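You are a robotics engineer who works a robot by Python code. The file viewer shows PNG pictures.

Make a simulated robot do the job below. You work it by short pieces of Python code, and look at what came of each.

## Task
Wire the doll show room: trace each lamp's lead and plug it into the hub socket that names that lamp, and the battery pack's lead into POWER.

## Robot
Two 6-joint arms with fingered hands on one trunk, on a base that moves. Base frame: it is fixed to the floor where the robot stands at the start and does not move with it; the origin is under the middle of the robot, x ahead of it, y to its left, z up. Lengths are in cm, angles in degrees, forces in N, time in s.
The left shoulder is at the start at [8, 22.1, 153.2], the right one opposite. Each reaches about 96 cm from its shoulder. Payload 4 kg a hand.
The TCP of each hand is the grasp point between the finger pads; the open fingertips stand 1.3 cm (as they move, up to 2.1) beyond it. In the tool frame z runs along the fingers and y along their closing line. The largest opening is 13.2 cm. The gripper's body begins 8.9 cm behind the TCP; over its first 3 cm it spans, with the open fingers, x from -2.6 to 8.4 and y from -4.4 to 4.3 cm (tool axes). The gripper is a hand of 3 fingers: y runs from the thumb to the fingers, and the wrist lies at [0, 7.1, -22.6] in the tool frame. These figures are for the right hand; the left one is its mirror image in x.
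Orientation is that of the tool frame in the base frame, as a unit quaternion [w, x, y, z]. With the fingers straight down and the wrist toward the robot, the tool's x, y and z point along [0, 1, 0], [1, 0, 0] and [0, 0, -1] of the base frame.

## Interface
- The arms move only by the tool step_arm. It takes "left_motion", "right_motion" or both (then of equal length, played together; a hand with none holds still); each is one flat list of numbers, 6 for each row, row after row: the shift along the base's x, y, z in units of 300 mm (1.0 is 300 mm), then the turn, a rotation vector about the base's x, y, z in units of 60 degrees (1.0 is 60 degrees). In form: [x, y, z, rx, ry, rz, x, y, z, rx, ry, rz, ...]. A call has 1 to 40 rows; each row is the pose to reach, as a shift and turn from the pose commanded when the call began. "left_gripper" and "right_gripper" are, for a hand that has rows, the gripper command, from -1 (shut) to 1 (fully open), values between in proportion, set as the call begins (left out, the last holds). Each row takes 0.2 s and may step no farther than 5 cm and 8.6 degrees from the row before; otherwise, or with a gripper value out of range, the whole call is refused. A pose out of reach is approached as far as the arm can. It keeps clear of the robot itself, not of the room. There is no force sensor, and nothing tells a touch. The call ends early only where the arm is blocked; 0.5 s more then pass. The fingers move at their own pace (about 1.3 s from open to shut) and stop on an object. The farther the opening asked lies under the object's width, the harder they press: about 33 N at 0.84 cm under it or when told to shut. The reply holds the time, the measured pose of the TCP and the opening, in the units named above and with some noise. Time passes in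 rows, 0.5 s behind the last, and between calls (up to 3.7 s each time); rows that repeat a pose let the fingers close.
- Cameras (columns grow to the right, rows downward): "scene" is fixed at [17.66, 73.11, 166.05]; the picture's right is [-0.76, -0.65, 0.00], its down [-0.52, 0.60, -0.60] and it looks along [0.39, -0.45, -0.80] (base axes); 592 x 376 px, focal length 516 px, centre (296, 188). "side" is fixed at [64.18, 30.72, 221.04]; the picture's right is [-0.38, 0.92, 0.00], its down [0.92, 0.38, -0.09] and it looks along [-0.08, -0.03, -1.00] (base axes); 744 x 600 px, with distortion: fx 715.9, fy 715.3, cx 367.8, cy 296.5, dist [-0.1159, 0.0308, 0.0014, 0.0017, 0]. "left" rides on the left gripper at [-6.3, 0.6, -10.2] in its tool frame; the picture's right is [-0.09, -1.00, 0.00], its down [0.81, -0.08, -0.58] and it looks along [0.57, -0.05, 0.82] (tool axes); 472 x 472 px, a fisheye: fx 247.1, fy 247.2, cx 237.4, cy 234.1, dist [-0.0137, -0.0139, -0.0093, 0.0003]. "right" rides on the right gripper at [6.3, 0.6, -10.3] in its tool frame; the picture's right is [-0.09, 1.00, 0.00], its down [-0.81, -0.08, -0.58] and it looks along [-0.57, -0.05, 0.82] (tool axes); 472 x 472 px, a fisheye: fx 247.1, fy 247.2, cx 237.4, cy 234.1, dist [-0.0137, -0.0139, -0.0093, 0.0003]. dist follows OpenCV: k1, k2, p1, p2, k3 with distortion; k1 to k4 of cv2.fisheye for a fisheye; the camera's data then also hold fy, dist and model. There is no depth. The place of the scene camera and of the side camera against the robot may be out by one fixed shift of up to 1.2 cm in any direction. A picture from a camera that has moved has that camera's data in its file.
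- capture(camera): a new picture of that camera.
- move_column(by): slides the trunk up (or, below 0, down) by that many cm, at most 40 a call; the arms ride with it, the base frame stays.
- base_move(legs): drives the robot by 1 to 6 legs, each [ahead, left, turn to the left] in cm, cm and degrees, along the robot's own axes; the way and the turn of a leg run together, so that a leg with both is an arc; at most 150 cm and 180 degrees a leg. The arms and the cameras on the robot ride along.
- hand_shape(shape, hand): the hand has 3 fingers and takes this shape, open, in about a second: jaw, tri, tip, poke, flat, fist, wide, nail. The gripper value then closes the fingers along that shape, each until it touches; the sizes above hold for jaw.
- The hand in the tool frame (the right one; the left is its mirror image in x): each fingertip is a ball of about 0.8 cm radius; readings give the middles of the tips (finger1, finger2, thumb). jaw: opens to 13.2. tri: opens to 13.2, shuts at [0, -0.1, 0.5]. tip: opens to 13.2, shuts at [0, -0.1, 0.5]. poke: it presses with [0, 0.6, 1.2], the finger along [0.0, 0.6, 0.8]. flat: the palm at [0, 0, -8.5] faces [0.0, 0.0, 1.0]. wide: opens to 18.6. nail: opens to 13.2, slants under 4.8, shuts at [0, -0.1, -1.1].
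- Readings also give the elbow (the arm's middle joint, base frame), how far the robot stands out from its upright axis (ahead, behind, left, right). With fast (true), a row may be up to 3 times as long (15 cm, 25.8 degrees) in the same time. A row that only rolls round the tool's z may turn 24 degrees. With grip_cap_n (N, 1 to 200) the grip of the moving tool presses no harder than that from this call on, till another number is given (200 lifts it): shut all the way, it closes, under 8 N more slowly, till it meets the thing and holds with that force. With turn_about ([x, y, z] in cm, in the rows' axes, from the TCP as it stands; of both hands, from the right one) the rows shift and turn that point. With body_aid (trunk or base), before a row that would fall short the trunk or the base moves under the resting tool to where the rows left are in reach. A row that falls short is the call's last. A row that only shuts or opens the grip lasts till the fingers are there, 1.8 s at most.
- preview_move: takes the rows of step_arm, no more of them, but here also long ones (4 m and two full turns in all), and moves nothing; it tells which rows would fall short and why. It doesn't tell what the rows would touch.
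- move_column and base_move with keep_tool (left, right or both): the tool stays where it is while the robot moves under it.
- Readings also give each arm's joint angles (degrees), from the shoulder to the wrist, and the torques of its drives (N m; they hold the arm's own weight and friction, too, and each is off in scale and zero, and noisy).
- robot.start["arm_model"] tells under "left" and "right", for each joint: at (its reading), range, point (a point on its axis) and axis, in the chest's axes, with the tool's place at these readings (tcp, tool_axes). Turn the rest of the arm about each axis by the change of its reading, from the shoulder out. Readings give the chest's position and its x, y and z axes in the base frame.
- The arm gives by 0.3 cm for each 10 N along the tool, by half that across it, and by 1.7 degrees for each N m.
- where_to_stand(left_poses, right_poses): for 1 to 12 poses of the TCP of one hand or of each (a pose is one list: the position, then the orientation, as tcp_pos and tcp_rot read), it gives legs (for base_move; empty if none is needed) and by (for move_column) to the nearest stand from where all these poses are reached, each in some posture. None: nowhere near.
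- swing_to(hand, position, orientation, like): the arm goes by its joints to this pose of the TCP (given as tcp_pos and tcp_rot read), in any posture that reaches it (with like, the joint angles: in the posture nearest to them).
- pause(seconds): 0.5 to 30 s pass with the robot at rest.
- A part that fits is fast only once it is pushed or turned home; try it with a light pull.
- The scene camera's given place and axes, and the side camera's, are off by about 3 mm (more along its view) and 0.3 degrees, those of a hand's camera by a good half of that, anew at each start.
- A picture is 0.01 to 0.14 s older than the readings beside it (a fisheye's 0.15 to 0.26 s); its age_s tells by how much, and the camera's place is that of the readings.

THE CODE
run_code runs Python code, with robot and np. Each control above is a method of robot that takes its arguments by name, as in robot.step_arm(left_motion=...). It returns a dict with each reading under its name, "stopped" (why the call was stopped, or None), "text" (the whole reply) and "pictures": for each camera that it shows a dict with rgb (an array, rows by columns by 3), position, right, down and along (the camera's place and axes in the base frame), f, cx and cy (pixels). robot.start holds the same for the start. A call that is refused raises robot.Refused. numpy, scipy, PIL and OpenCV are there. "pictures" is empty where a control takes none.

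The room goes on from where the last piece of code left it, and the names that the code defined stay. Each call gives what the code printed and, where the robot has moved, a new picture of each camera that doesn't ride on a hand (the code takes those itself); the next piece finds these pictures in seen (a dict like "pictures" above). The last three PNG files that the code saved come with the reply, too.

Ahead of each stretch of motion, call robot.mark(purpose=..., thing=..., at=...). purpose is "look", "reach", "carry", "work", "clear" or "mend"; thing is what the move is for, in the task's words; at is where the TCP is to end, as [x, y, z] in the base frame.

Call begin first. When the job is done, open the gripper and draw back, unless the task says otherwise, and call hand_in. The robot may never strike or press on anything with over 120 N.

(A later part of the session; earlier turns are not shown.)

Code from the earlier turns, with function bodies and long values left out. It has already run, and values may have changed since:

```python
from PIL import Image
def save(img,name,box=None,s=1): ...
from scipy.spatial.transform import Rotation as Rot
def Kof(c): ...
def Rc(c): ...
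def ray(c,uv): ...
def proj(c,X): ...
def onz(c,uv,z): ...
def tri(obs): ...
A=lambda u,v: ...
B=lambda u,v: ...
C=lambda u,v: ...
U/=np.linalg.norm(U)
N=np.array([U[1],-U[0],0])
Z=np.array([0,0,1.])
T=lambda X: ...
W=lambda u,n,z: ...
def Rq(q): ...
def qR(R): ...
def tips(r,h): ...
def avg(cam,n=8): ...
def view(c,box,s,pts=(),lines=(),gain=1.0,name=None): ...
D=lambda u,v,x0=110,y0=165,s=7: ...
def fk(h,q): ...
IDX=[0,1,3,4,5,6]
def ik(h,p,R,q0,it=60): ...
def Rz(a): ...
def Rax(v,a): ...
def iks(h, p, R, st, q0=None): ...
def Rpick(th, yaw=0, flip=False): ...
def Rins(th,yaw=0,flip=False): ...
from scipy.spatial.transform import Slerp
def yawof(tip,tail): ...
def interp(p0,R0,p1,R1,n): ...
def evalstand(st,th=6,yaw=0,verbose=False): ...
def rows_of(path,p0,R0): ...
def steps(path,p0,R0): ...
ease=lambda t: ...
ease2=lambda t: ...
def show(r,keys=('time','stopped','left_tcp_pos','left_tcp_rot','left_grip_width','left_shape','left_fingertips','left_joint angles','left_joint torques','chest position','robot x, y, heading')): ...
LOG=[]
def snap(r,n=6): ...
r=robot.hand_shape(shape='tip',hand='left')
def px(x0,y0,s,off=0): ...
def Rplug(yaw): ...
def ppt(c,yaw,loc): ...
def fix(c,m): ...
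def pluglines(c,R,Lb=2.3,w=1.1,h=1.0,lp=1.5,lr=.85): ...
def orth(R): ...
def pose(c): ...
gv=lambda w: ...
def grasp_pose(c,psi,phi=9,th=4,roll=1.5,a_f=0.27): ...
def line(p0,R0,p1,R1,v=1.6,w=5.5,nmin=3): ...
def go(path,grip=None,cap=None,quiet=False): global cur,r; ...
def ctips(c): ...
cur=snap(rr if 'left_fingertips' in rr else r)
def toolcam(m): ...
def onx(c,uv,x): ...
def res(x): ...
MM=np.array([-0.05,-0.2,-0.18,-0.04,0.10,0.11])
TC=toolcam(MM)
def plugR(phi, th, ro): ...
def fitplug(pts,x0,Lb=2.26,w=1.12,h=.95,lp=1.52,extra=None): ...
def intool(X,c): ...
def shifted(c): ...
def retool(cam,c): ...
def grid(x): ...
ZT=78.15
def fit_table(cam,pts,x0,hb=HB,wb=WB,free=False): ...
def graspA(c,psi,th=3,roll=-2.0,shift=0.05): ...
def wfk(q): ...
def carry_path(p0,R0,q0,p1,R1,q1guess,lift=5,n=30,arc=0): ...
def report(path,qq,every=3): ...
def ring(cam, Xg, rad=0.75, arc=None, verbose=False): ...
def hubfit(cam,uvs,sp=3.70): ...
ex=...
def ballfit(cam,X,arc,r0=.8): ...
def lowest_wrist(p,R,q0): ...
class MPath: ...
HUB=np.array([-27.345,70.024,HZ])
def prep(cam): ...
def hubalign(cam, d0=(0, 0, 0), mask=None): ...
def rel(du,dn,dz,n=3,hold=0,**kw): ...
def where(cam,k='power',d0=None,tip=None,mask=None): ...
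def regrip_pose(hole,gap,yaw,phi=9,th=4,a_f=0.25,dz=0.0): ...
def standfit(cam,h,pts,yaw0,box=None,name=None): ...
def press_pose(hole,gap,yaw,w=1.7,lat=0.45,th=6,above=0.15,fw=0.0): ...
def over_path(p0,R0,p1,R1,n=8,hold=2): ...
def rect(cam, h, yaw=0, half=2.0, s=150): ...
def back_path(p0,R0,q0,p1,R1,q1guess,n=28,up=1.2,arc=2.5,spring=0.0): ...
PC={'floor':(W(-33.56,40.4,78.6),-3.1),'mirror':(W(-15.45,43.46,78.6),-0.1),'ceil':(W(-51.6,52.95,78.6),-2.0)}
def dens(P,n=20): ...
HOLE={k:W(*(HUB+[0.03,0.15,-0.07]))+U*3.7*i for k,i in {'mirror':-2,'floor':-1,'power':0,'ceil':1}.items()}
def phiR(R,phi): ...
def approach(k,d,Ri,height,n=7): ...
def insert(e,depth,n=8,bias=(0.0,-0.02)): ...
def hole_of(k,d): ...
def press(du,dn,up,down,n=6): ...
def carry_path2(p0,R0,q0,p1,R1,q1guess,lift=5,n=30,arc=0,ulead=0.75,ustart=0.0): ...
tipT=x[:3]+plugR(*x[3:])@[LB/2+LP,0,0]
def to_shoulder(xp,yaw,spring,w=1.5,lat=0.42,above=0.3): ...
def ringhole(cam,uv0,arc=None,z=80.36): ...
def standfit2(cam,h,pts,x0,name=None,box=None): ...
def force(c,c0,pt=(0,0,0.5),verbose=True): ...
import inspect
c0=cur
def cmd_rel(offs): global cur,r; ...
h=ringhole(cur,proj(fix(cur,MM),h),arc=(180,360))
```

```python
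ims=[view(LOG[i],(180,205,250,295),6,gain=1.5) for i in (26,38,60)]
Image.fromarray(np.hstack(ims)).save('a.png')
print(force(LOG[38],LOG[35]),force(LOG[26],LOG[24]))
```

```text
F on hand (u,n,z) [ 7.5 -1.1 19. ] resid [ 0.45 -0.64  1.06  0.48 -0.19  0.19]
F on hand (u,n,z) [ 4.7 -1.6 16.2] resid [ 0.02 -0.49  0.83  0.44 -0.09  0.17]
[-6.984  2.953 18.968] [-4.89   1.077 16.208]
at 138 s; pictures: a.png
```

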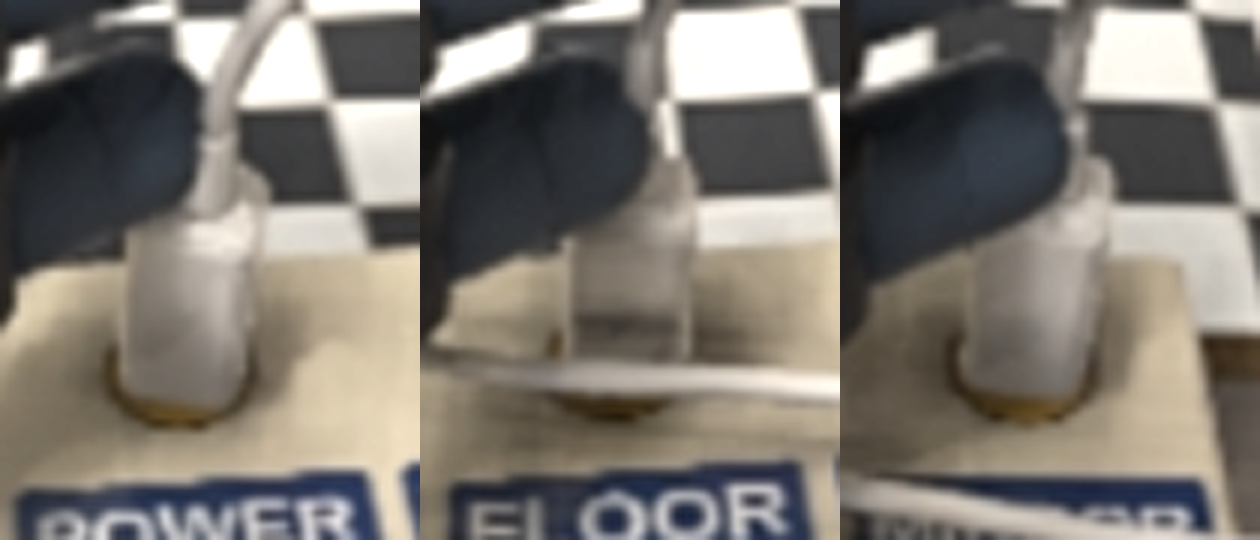

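```python
sd=avg('side',8);sc=avg('scene',8)
print(T(PC['ceil'][0]),PC['ceil'][1])
view(sd,(270,330,450,490),5,gain=1.3,name='a.png',pts=[PC['ceil'][0]])
view(sc,(150,120,320,260),6,gain=1.3,name='b.png',pts=[PC['ceil'][0]])
pg,Rg,tp=graspA(*PC['ceil'],th=2,roll=-2.3);print(T(pg),tp)
p0,R0_=pose(cur)
path,qq=back_path(p0,R0_,r['left_joint angles'],pg+Z*2.8,Rg,[-45,33,0,55,30,-62,138],spring=0.92,up=0.6)
report(path,qq,2);print(steps(path,p0,R0_))
```

```text
[-51.6   52.95  78.6 ] -2.0
[-51.62   53.017  79.437] [[-1.259  1.353  0.8  ]
 [ 1.159  1.35   0.884]
 [-0.054 -1.351  0.854]]
0 [-35.6  69.7  84.9] [-26.   2.  71. 149. -18. -53.] wrist [-25.   48.6  86.8]
2 [-35.6  69.2  85.9] [-27.   1.  73. 149. -17. -53.] wrist [-25.   48.1  87.8]
4 [-35.6  68.3  86. ] [-26.  -0.  74. 145. -19. -47.] wrist [-24.3  47.6  87.7]
6 [-35.7  67.2  86.3] [-24.  -2.  77. 131. -26. -29.] wrist [-22.2  47.7  87.8]
8 [-36.4  65.8  86.8] [-20.  -3.  79. 119. -34. -11.] wrist [-20.3  48.5  88.6]
10 [-37.8  64.3  87.3] [-18.  -3.  82. 107. -43.   7.] wrist [-19.3  49.8  90.3]
12 [-39.9  62.7  87.6] [-16.  -2.  85.  96. -51.  25.] wrist [-19.5  51.8  92.7]
14 [-42.4  61.1  87.5] [-17.   2.  86.  86. -57.  44.] wrist [-21.4  53.8  95.7]
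16 [-45.   59.5  87. ] [-20.   6.  86.  75. -61.  62.] wrist [-24.9  55.5  98.7]
18 [-47.4  57.9  86. ] [-24.  11.  83.  64. -64.  79.] wrist [-29.5  56.4 101.4]
20 [-49.4  56.5  85. ] [-29.  17.  79.  54. -66.  96.] wrist [-34.4  56.5 103.4]
22 [-50.7  55.2  84.2] [-33.  21.  75.  44. -66. 111.] wrist [-38.9  55.9 104.7]
24 [-51.4  54.1  83.6] [-36.  25.  71.  35. -67. 124.] wrist [-42.4  55.1 105.5]
26 [-51.6  53.3  83.3] [-38.  27.  68.  29. -67. 134.] wrist [-44.7  54.3 105.9]
27 [-51.6  53.   83.2] [-39.  28.  67.  26. -67. 137.] wrist [-45.5  54.  106. ]
max dq [2.271 2.674 2.329 6.838 4.36  9.21 ]
(np.float64(1.5751812859154697), np.float64(6.507354131750686))
at 138 s; pictures: a.png, b.png
```

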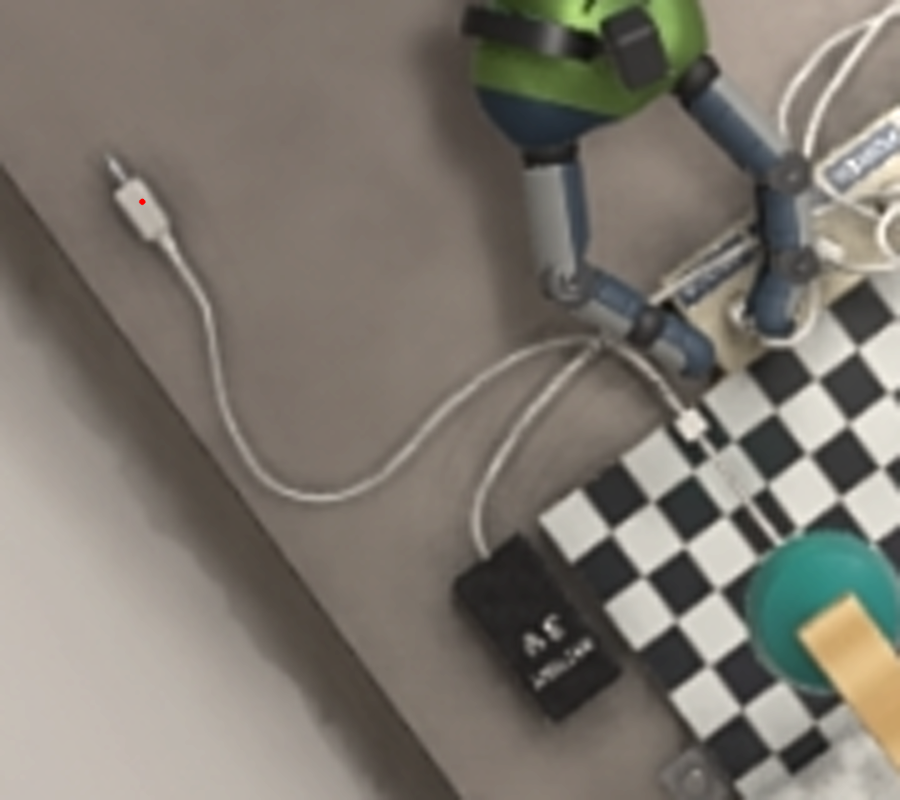

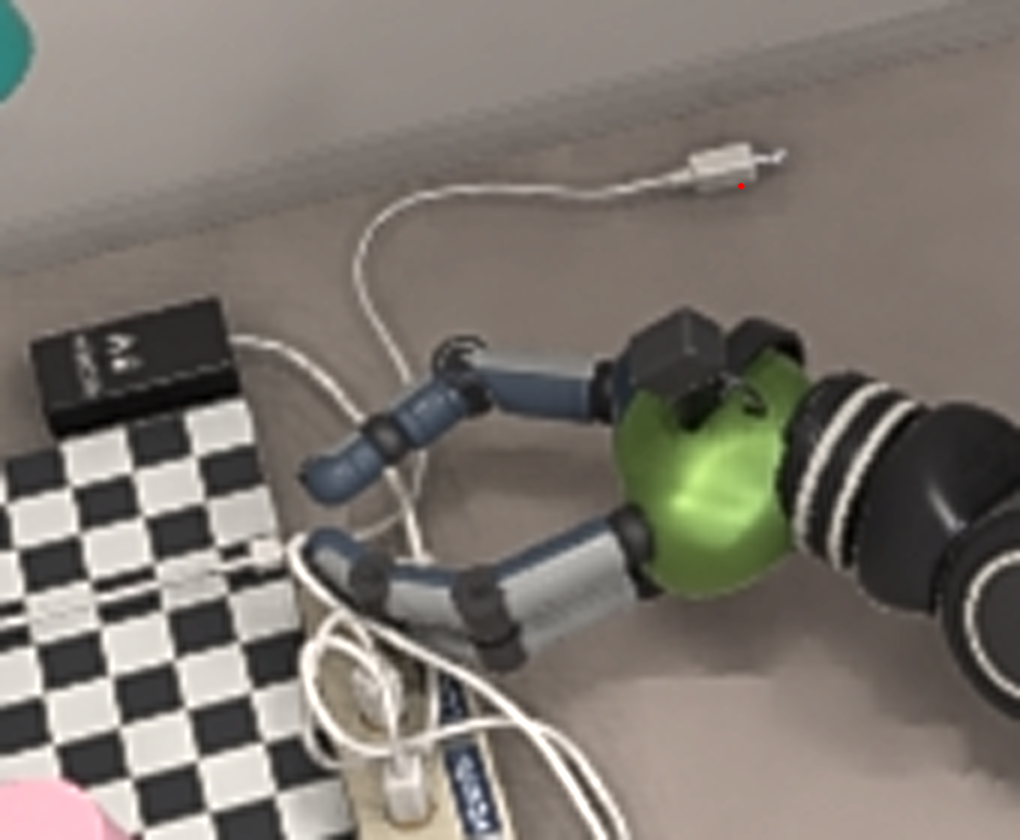

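```python
p0,R0_=pose(cur)
path,qq=back_path(p0,R0_,r['left_joint angles'],pg+Z*2.8,Rg,[-45,33,0,55,30,-62,138],spring=T(p0)[2]-83.73,up=0.7,n=26)
print(steps(path,p0,R0_))
pv=robot.preview_move(left_motion=rows_of(path,p0,R0_));print(pv['text'][:400])
robot.mark(purpose='reach',thing="ceiling lamp's plug",at=list(map(float,pg)))
go(path,grip=gv(2.6))
L59=cur
view(cur,(205,155,275,245),10,gain=1.3,name='a.png')
view(cur,(0,0,472,472),2,gain=1.2,name='b.png')
```

```text
(np.float64(1.6952125297348655), np.float64(7.007014497412754))
every row is in reach
left fingertips at the last pose, as now bent (base frame): [[70.7, 20.7, 81.9], [69.4, 18.7, 82.0], [72.8, 17.9, 81.9]]
t 143.9 stopped None tcp [-51.121  53.163  82.5  ] err [ 0.499  0.147 -0.41 ] rot err [-0.976 -0.671  0.293] read [-51.049  53.079  82.5  ]
 w 2.4 [[-1.2, 2.09, 0.52], [1.23, 2.04, 0.45], [-0.04, -1.91, 0.42]] q [-38.4, 26.8, 0.0, 68.7, 27.2, -67.4, 137.2] tq [-4.78, 19.86, 0.31, 6.67, 1.56, 1.64, 0.04] chest z 137.4
at 144 s; pictures: scene, side, a.png, b.png
```

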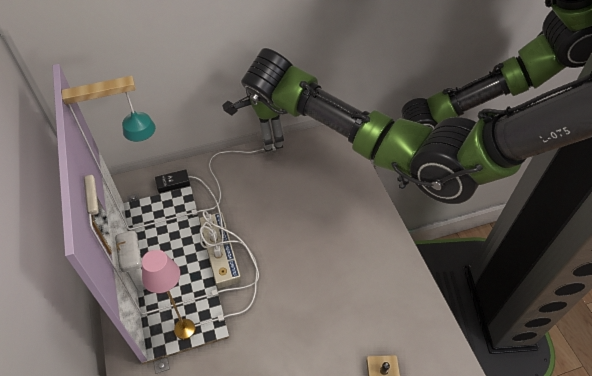

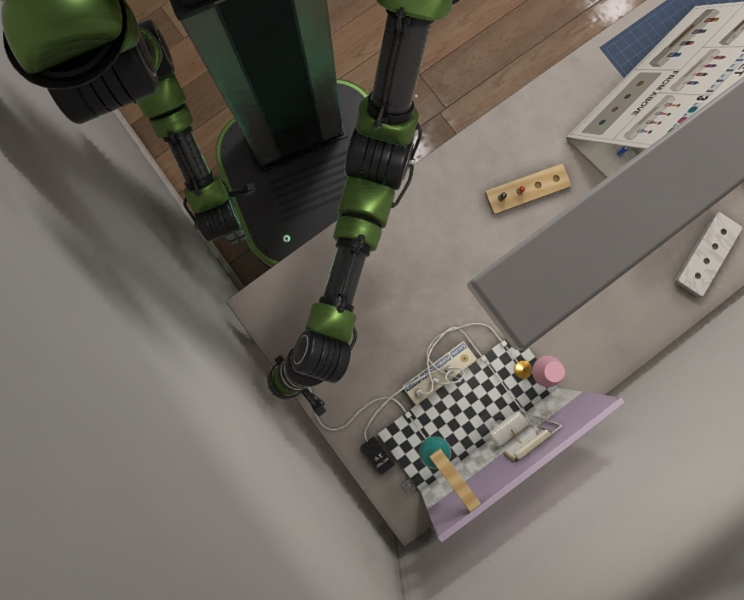

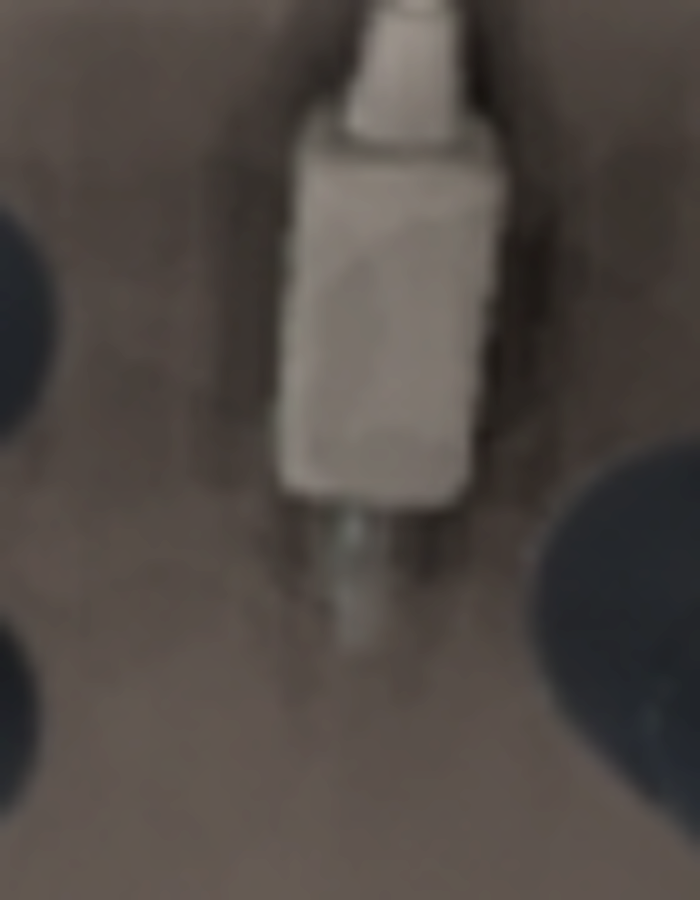

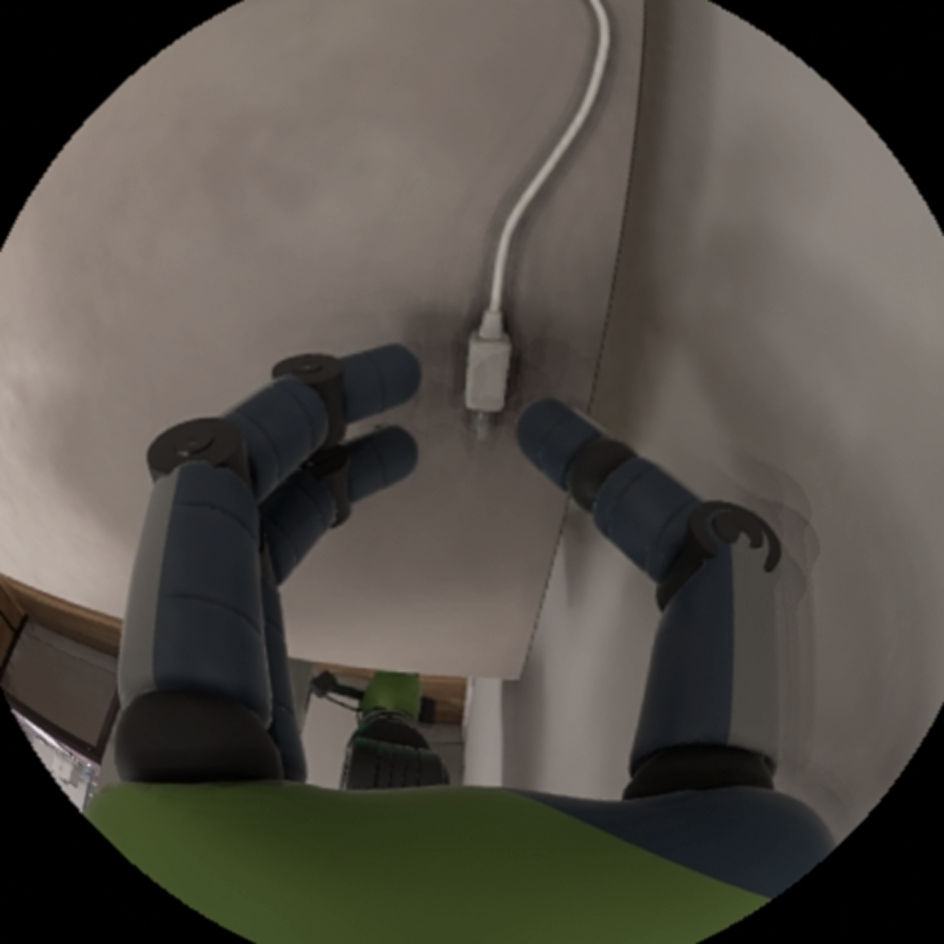

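```python
K=px(205,155,10)
pts=[((1,1,1),K(280,497)),((1,-1,1),K(467,512)),((-1,1,1),K(298,152)),((-1,-1,1),K(507,172)),((-1,1,-1),K(318,105)),((-1,-1,-1),K(492,122)),('rel',K(415,8)),('tip',K(356,650))]
x,(pc_,Rp_)=fit_table(cur,pts,[-51.6,52.95,-2])
print('tips',[T(t) for t in ctips(cur)])
c=fix(cur,MM)
for uv in [(645,5),(628,200),(600,370),(560,550),(522,678)]:
    print('table edge',T(onz(c,(uv[0]/2,uv[1]/2),ZT)))
# gravity model from free poses for the force
free=[0,1,2,3,6,7,8,9,12,13,27,31,39,42,43]
def jac_feats(q):
    p,R,ps,ax=wfk(np.array(q));return p,R,ps,ax
import numpy as np
Xs=[];ys=[]
def feats(q):
    p,R,ps,ax=wfk(np.array(q))
    pts=[ps[1],ps[3],ps[5],p]  # lumped masses: upper arm, elbow, wrist, tcp
    owner=[1,2,4,6]
    F=np.zeros((6,4))
    for a_,i in enumerate(IDX):
        for b_,(X,o) in enumerate(zip(pts,owner)):
            if i<=o: F[a_,b_]=ax[i]@np.cross((X-ps[i])/100,Z*9.81)
    return F
for i in free:
    Xs.append(feats(LOG[i]['r']['left_joint angles']));ys.append(np.array(LOG[i]['r']['left_joint torques'])[IDX])
Xs=np.array(Xs);ys=np.array(ys)
Aa=np.concatenate([Xs,np.tile(np.eye(6),(len(Xs),1,1))],2).reshape(-1,10)
GM=np.linalg.lstsq(Aa,ys.ravel(),rcond=None)[0];print(GM.round(2),(Aa@GM-ys.ravel()).reshape(-1,6).std(0))
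def freetq(q): return np.c_[feats(q),np.eye(6)]@GM
print(freetq(r['left_joint angles']).round(2),np.array(r['left_joint torques'])[IDX])
def force2(c,pt=(0,0,.5)):
    t=np.zeros(7);t[IDX]=freetq(c['r']['left_joint angles'])
    return force(c,{'r':{'left_joint torques':t}},pt)
for pt in [(0,-5.4,-4.5),(0,-4.5,-9),(0,-4.5,-12)]: force2(cur,pt)
view(cur,(300,200,440,420),5,gain=1.6,name='a.png')
```

```text
[-51.408  53.052  -0.446] [ 0.4 -0.5 -0.5 -0.7  1.   0.8 -0.7  0.3 -0.6 -0.   0.2 -0.3  0.1 -0.6 -0.   0.8]
tips [array([-49.055,  54.403,  81.973]), array([-49.036,  51.977,  82.146]), array([-53.021,  53.128,  82.038])]
table edge [-54.998  65.445  78.15 ]
table edge [-55.032  58.793  78.15 ]
table edge [-55.087  53.194  78.15 ]
table edge [-55.165  44.815  78.15 ]
table edge [-55.077  33.448  78.15 ]
[639075.61      5.37      0.47      0.3      -0.83      4.39      3.98      0.25      0.2       0.03] [0.305 0.424 0.24  0.07  0.152 0.05 ]
[-0.6  19.33  6.69  0.39  0.32  0.05] [-4.78 19.86  6.67  1.56  1.64  0.04]
F on hand (u,n,z) [12.5  0.7  5. ] resid [ 0.28 -1.06  0.37  0.08  0.1  -0.01]
F on hand (u,n,z) [14.4  0.5  4.6] resid [ 0.78 -1.65  0.37  0.26  0.23 -0.01]
F on hand (u,n,z) [15.2  0.3  3.9] resid [ 0.97 -2.15  0.28  0.44  0.4  -0.01]
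at 144 s; pictures: a.png
```

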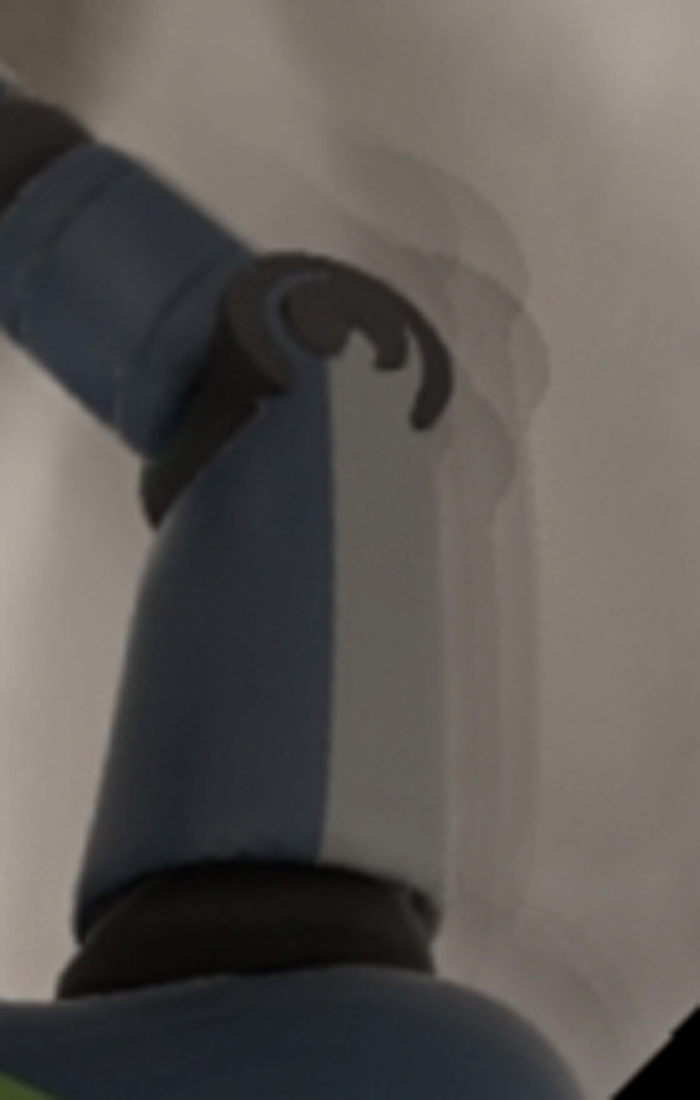

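```python
ims=[]
for i in (39,18,56,31,len(LOG)-1):
    print(i,LOG[i]['r']['left_grip_width'],LOG[i]['r']['left_fingertips'])
    im=view(LOG[i],(240,185,410,400),4,gain=1.6)
    for xx in range(0,680,40): im[::6,xx]=(255,255,0)
    ims.append(im[200:520,440:680])
Image.fromarray(np.hstack(ims)).save('a.png')
p,R=pose(cur);print([T(R[:,i]) for i in range(3)],[T(Rg[:,i]) for i in range(3)])
for uv in [(390,277),(386,277),(394,277)]:
    print(uv,onx(TC,uv,-0.9))
```

```text
39 2.6 [[-1.25, 2.08, 0.45], [1.2, 2.02, 0.52], [0.04, -2.15, 0.41]]
18 1.95 [[-1.24, 1.71, 0.51], [1.23, 1.82, 0.56], [0.0, -1.76, 0.43]]
56 1.49 [[-1.19, 1.6, 0.58], [1.19, 1.61, 0.43], [0.04, -1.72, 0.43]]
31 0.84 [[-1.13, 1.1, 0.45], [1.17, 0.98, 0.43], [-0.04, -1.31, 0.31]]
61 2.4 [[-1.2, 2.09, 0.52], [1.23, 2.04, 0.45], [-0.04, -1.91, 0.42]]
[array([ 0.029, -0.999,  0.043]), array([0.999, 0.03 , 0.021]), array([ 0.022, -0.042, -0.999])] [array([ 0.033, -0.999,  0.035]), array([0.999, 0.035, 0.04 ]), array([ 0.041, -0.033, -0.999])]
(390, 277) [-0.9   -5.644 -4.703]
(386, 277) [-0.9   -5.436 -4.701]
(394, 277) [-0.9   -5.858 -4.705]
at 144 s; pictures: a.png
```

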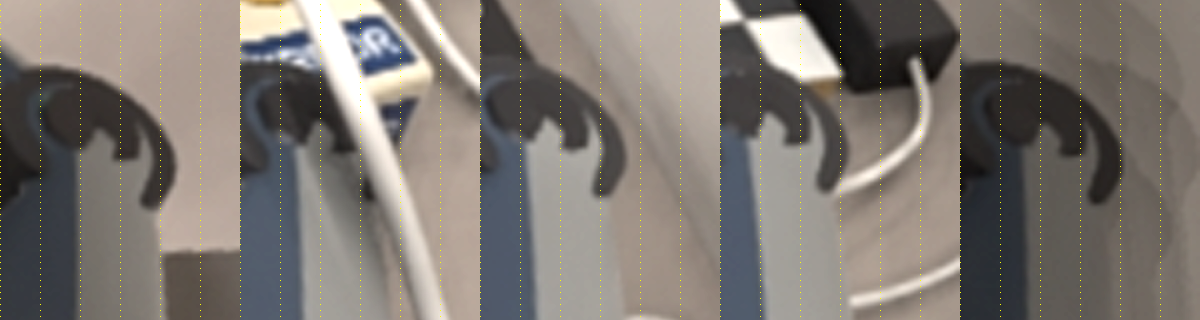

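```python
Rcmd=(Rg@R0_.T)@pose(LOG[56])[1]; pcmd=W(-51.52,52.98,82.24)
pl_c=W(-51.36,52.99,78.6)
pg,Rg2,tp=graspA(pl_c,-0.4,th=2,roll=1.5,shift=0.18);print(T(pg),tp)
thumb=np.array([0,-1.7,0.42])
p1=pg+U*(-52.85-T(pg+Rg2@thumb)[0])+Z*1.1
print(T(p1),'knuckle',T(p1+Rg2@[0,-5.45,-4.7]))
path=[]
sl=Slerp([0,1],Rot.from_matrix([Rcmd,Rg2]))
for t in np.linspace(0,1,7)[1:]:
    sx=min(1,t/0.33);sz=ease(np.clip((t-0.15)/0.85,0,1));dv=p1-pcmd
    path.append((pcmd+dv*[sx,sx,sz]+U*0.2*np.sin(np.pi*t),sl(sx).as_matrix()))
robot.mark(purpose='mend',thing="ceiling lamp's plug (ease the thumb off the wall)",at=list(map(float,p1)))
r=robot.step_arm(left_motion=rows_of(path,pcmd,Rcmd),left_gripper=gv(1.7));cur=snap(r);L60=cur
p,R=pose(cur);print(r['time'],r['stopped'],T(p),T(np.array(r['left_tcp_pos'])),r['left_grip_width'],r['left_fingertips'],r['left_joint torques'],Rot.from_matrix(R@Rg2.T).as_rotvec(degrees=True))
force2(cur,(0,-5.4,-4.5))
view(cur,(205,155,275,245),10,gain=1.5,name='a.png')
view(cur,(0,0,472,472),2,gain=1.3,name='b.png')
```

```text
[-51.35   53.188  79.527] [[-1.389  1.347  0.8  ]
 [ 1.029  1.349  0.884]
 [-0.184 -1.348  1.033]]
[-51.14   53.188  80.627] knuckle [-56.466  53.314  85.465]
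146.2 None [-51.103  53.131  80.79 ] [-51.077  53.13   80.77 ] 1.58 [[-1.16, 1.73, 0.6], [1.14, 1.74, 0.5], [-0.02, -1.68, 0.35]] [-0.8, 17.68, 0.16, 7.11, 0.24, 0.33, 0.07] [ 0.152  0.013 -0.375]
F on hand (u,n,z) [-0.8  0.  -0.2] resid [-0.46 -0.8   0.43 -0.09  0.08  0.03]
at 146 s; pictures: scene, side, a.png, b.png
```

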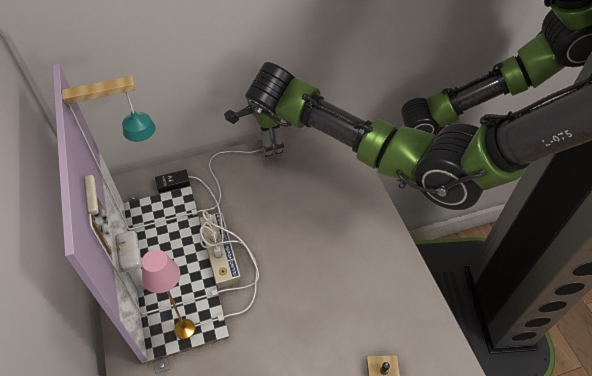

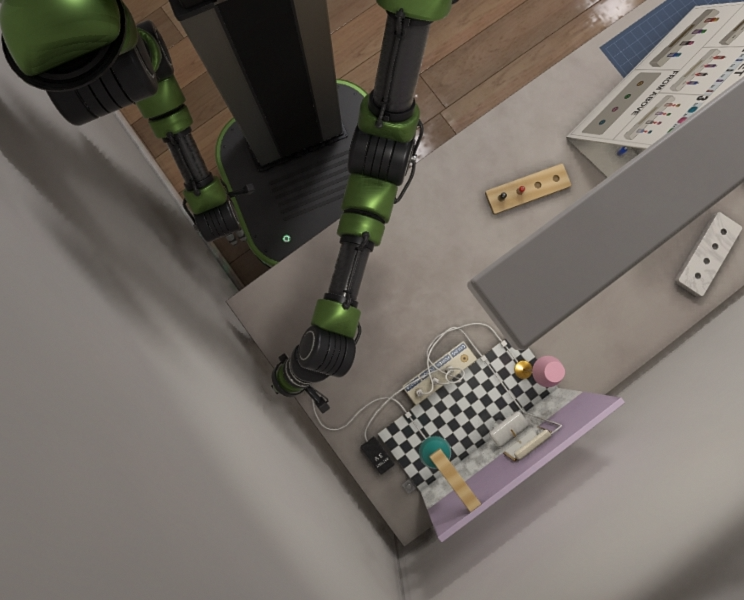

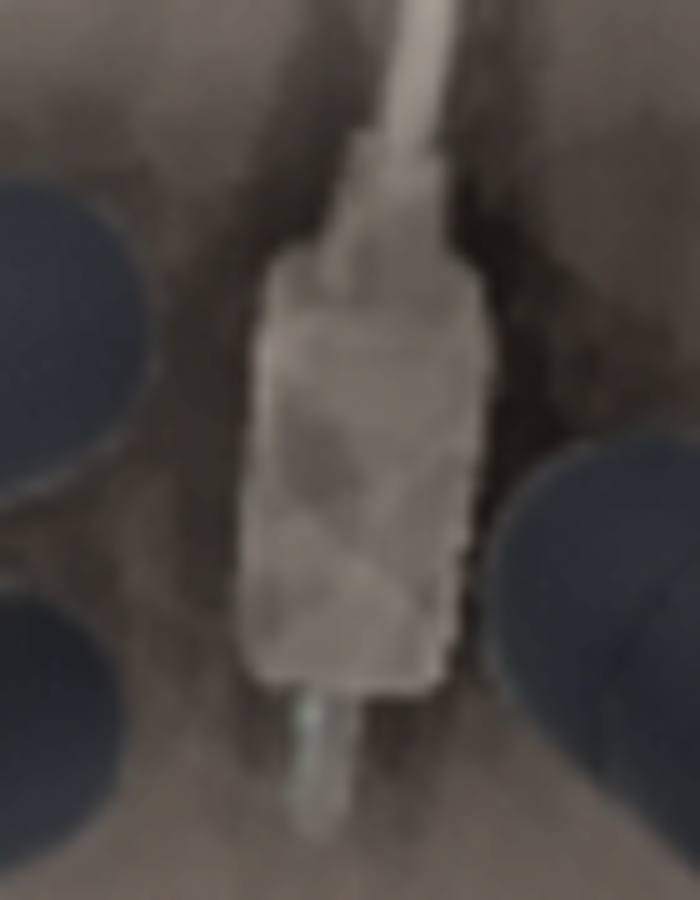

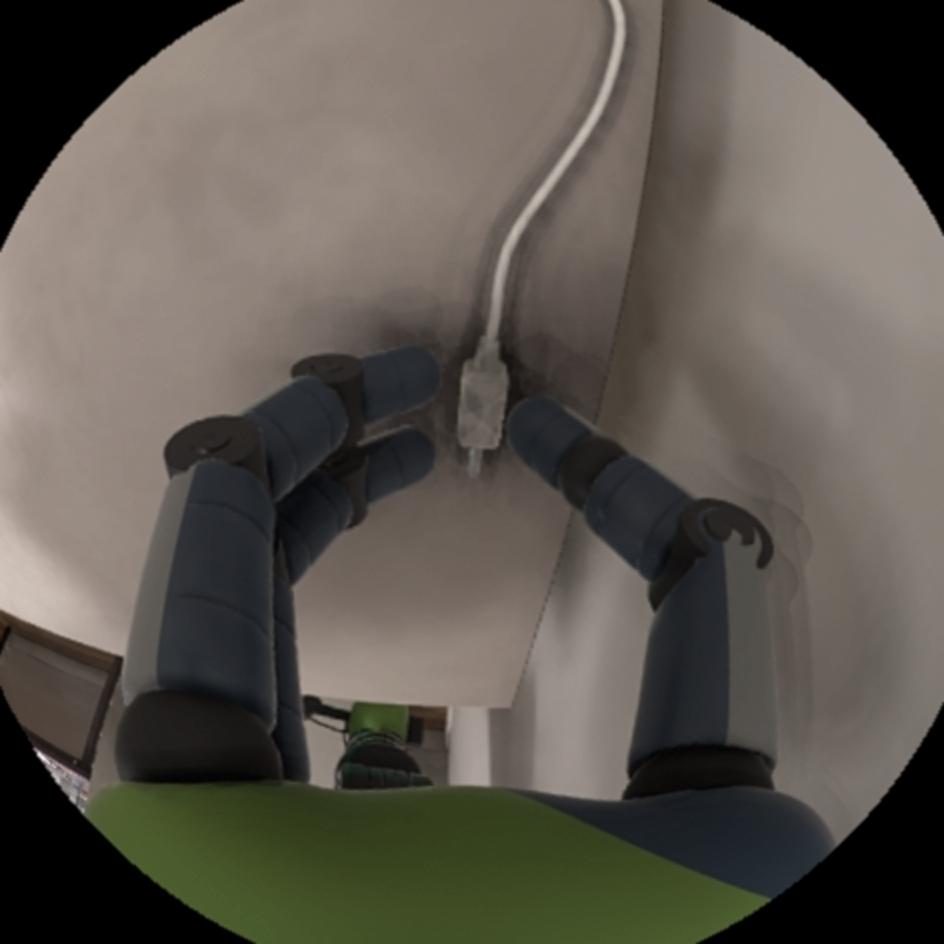

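```python
K=px(205,155,10)
pts=[((1,1,1),K(235,683)),((1,-1,1),K(443,700)),((-1,1,1),K(258,305)),((-1,-1,1),K(497,325)),((-1,1,-1),K(275,245)),((-1,-1,-1),K(478,260)),('rel',K(405,140)),('tip',K(316,840))]
x,(pc_,Rp_)=fit_table(cur,pts,[-51.4,52.95,-1])
print('tips in plug axes',(ctips(cur)-pc_)@Rp_)
pg,Rg,tp=graspA(pc_,x[2],th=2,roll=-2.3,shift=0.18);print(T(pg),tp)
p0,R0_=pose(cur);print(T(p0))
for i in (10,29,40):
    print(i,T(pose(LOG[i])[0]),[T(t)[2].round(2) for t in ctips(LOG[i])])
ims=[view(LOG[i],(205,160,275,260),5,gain=1.4) for i in (10,11,29,30,40,41)]
Image.fromarray(np.vstack([np.hstack(ims[0::2]),np.hstack(ims[1::2])])).save('a.png')
```

```text
[-51.34   52.839  -1.011] [ 0.8 -1.1 -0.6 -1.6  1.9  1.2 -0.9  0.8  0.1  0.2 -0.3  0.3 -0.8 -0.1 -0.2 -0.2]
tips in plug axes [[-1.421  1.96   1.51 ]
 [ 0.875  1.965  1.685]
 [-0.303 -1.446  1.881]]
[-51.361  53.036  79.437] [[-1.389  1.353  0.8  ]
 [ 1.029  1.35   0.884]
 [-0.184 -1.351  0.854]]
[-51.103  53.131  80.79 ]
10 [-25.351  40.386  79.526] [np.float64(78.98), np.float64(79.07), np.float64(79.07)]
29 [-33.682  40.482  79.583] [np.float64(79.1), np.float64(79.11), np.float64(79.09)]
40 [-15.691  43.442  79.572] [np.float64(79.14), np.float64(79.16), np.float64(79.1)]
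at 146 s; pictures: a.png
```

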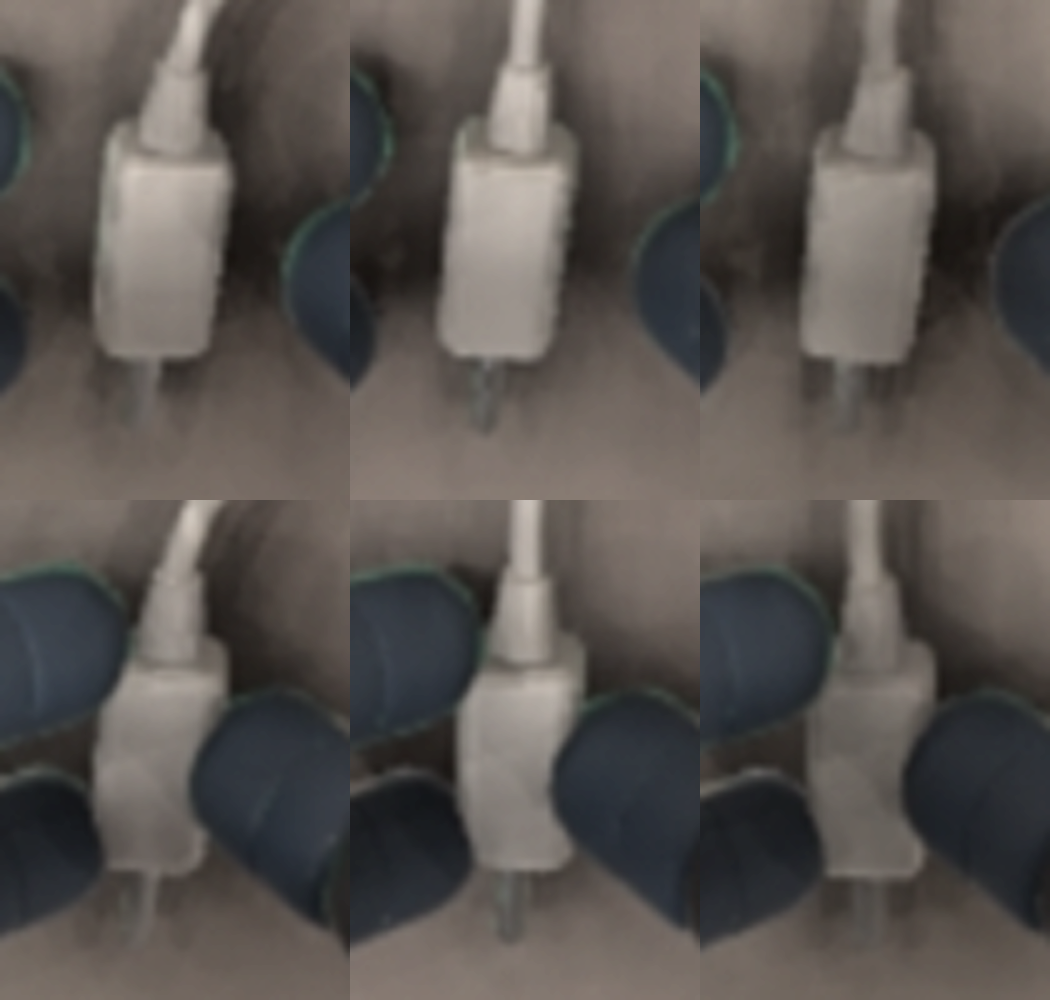

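```python
pf=pg+U*0.38
th0=p0+R0_@thumb; th1=pf+Rg@thumb
print(T(th0),T(th1),'knuckle',T(pf+Rg@[0,-5.45,-4.7]))
sl=Slerp([0,1],Rot.from_matrix([R0_,Rg]));path=[];dv=T(th1-th0)
for t in np.linspace(0,1,7)[1:]:
    sz=ease2(t);sx=ease(np.clip((t-0.5)/0.5,0,1));sn=min(1,t/0.5);R=sl(sx).as_matrix()
    path.append((th0+W(dv[0]*sx,dv[1]*sn,dv[2]*sz)-R@thumb,R))
robot.mark(purpose='reach',thing="ceiling lamp's plug",at=list(map(float,pf)))
go(path);L61=cur
force2(cur,(0,-5.4,-4.5))
print([T(t).round(2) for t in ctips(cur)])
ims=[view(c,(205,160,275,260),7,gain=g_) for c,g_ in ((LOG[29],1.4),(cur,1.7))]
Image.fromarray(np.hstack(ims)).save('a.png')
```

```text
[-52.813  53.094  80.412] [-52.663  52.991  78.95 ] knuckle [-56.617  53.1    83.912]
t 147.8 stopped None tcp [-51.088  52.976  79.598] err [-0.106 -0.059  0.16 ] rot err [-0.18  -0.03   0.174] read [-51.005  53.075  79.5  ]
 w 1.62 [[-1.16, 1.73, 0.6], [1.14, 1.74, 0.5], [-0.02, -1.68, 0.35]] q [-38.6, 26.9, 0.0, 64.0, 26.7, -63.1, 136.2] tq [-0.6, 16.66, -0.13, 5.42, -0.08, 0.07, 0.08] chest z 137.46
F on hand (u,n,z) [-0.5 -0.4  3.5] resid [-0.35 -0.42  0.26 -0.08  0.04  0.05]
[array([-49.35,  54.14,  79.02]), array([-49.31,  51.84,  79.21]), array([-52.75,  52.96,  79.18])]
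at 148 s; pictures: scene, side, a.png
```

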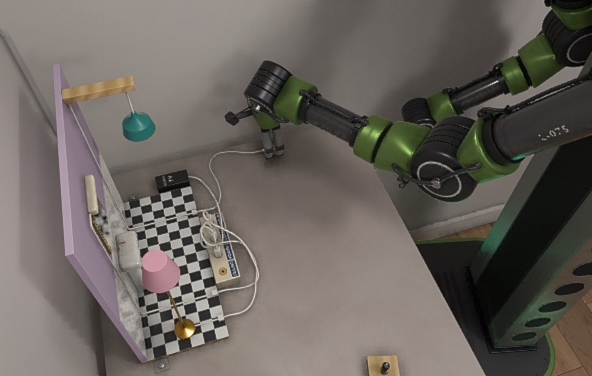

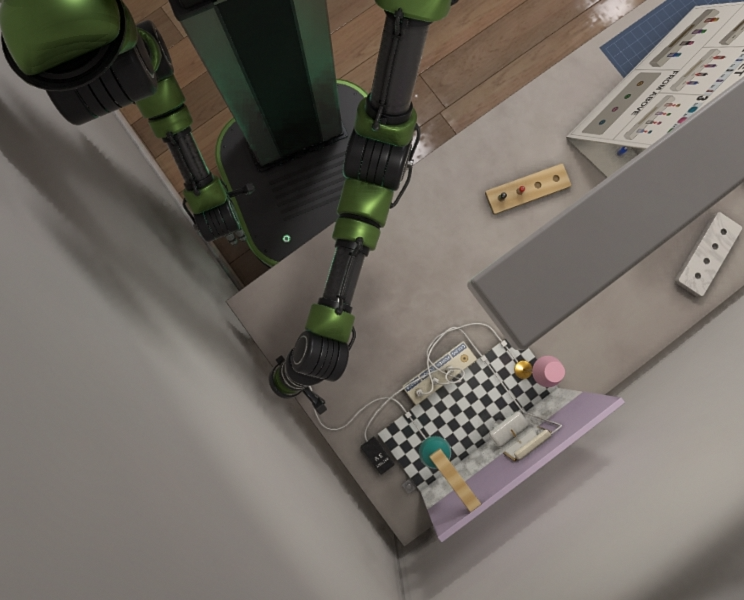

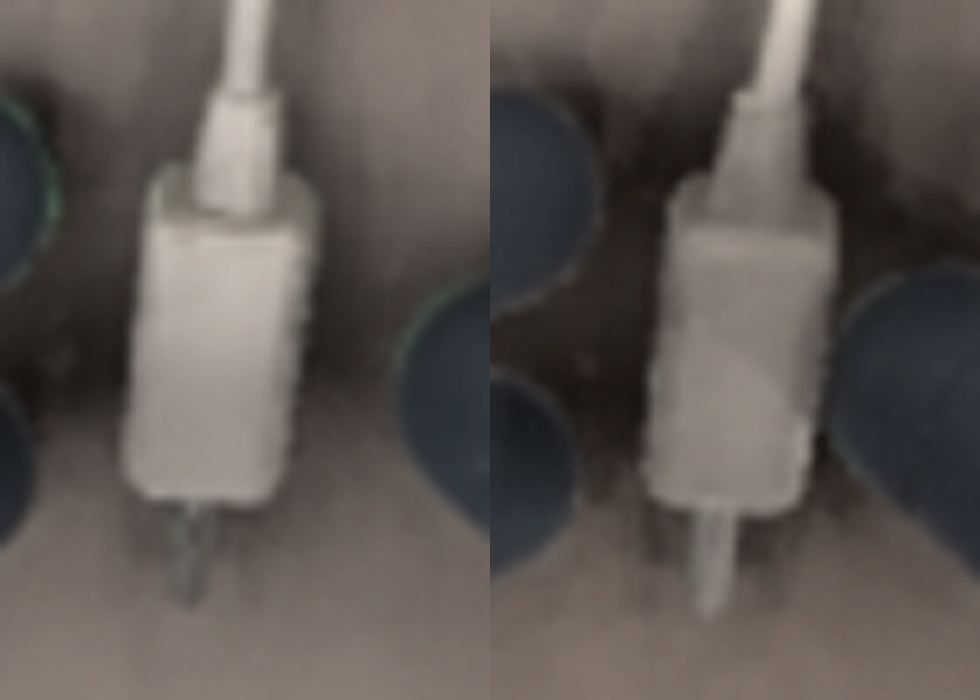

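```python
p0,R0_=pose(cur)
robot.mark(purpose='reach',thing="ceiling lamp's plug",at=list(map(float,p0)))
go([(p0-N*0.05,R0_)]*5,grip=-1,cap=15);L62=cur
force2(cur,(0,-5.4,-4.5))
ims=[view(c,(205,160,275,260),5,gain=g_) for c,g_ in ((LOG[30],1.4),(LOG[41],1.4),(cur,1.7))]
Image.fromarray(np.hstack(ims)).save('a.png')
```

```text
t 149.6 stopped None tcp [-51.021  52.953  79.572] err [ 0.067  0.026 -0.025] rot err [0.092 0.071 0.029] read [-50.931  53.042  79.39 ]
 w 0.91 [[-1.15, 1.0, 0.52], [1.2, 1.12, 0.56], [0.06, -1.33, 0.38]] q [-38.7, 26.8, 0.0, 64.0, 26.6, -63.1, 136.3] tq [-0.86, 16.58, 0.28, 6.0, 0.25, 0.11, 0.11] chest z 137.46
F on hand (u,n,z) [-0.3  0.6  2.3] resid [-0.03 -1.    0.42 -0.01  0.1   0.06]
at 150 s; pictures: scene, side, a.png
```

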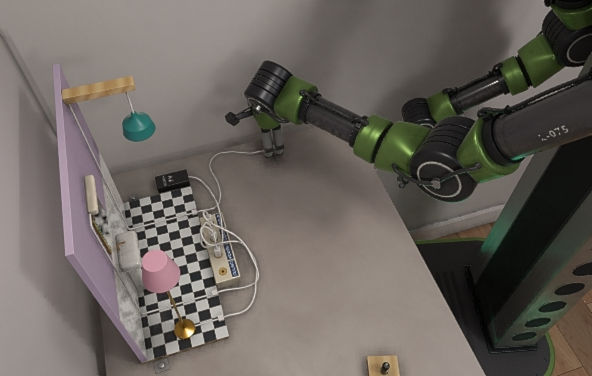

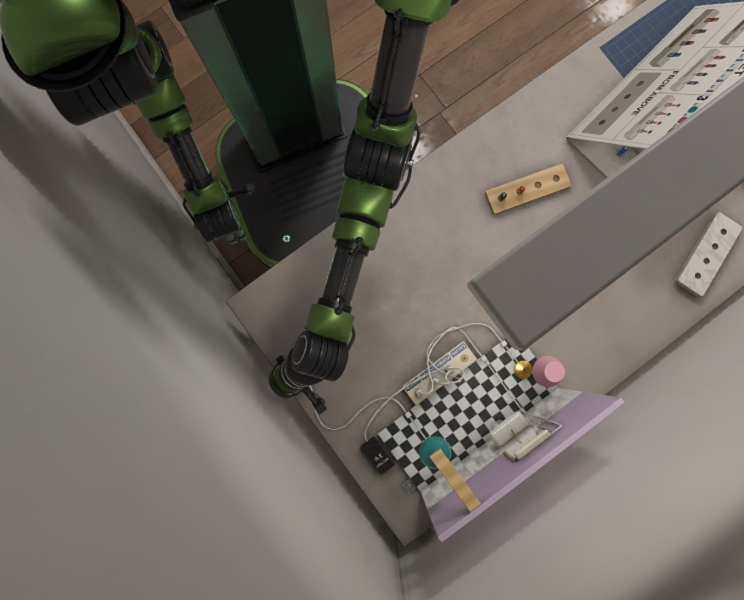

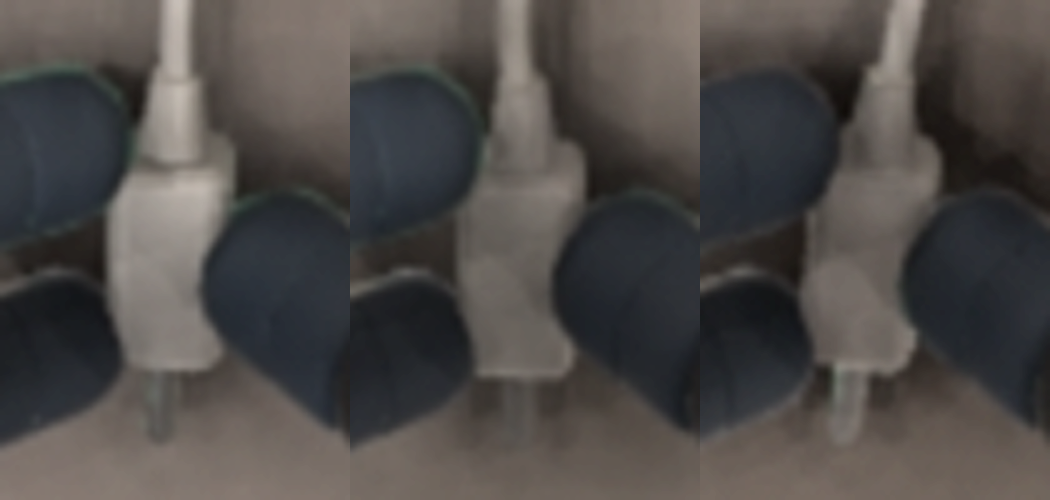

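```python
sd=avg('side',12);sc=avg('scene',12)
view(sd,(385,305,525,425),7,gain=1.2,name='a.png')
view(sc,(180,190,280,330),7,gain=1.2,name='b.png')
view(cur,(215,165,265,260),10,gain=1.9,name='c.png')
print({k:T(v) for k,v in HOLE.items()},HUB,tipT)
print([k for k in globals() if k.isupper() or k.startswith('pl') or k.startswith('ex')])
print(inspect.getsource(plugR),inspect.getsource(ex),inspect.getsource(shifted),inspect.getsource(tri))
```

```text
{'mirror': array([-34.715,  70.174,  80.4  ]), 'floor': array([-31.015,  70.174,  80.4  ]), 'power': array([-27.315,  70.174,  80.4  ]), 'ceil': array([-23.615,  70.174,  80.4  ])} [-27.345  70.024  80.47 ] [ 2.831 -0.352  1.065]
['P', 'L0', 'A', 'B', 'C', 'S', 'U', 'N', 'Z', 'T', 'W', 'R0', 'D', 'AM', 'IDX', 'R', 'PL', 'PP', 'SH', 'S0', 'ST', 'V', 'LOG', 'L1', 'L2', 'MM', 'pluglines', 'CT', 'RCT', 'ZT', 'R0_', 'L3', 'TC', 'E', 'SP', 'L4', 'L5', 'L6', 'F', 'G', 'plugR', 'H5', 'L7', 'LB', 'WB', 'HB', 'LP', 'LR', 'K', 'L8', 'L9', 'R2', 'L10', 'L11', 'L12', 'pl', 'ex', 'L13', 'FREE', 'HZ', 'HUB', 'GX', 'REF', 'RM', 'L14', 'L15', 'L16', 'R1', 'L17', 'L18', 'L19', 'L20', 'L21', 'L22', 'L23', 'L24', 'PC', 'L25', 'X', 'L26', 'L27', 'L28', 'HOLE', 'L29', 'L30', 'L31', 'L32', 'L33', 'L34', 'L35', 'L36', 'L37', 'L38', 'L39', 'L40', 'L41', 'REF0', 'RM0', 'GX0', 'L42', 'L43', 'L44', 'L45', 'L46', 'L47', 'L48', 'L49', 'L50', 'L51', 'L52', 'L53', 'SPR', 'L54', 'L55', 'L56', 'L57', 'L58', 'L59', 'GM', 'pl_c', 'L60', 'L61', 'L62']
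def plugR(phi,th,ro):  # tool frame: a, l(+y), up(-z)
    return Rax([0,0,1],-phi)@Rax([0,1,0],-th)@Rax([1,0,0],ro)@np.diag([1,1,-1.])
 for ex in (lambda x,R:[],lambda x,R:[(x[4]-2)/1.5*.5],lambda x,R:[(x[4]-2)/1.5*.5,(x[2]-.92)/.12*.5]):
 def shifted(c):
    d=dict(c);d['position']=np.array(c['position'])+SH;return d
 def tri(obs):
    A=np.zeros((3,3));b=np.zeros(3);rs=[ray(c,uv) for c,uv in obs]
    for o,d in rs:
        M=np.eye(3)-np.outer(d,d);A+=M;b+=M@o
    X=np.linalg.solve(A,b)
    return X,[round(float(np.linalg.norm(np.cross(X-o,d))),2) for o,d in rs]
at 150 s; pictures: a.png, b.png, c.png
```

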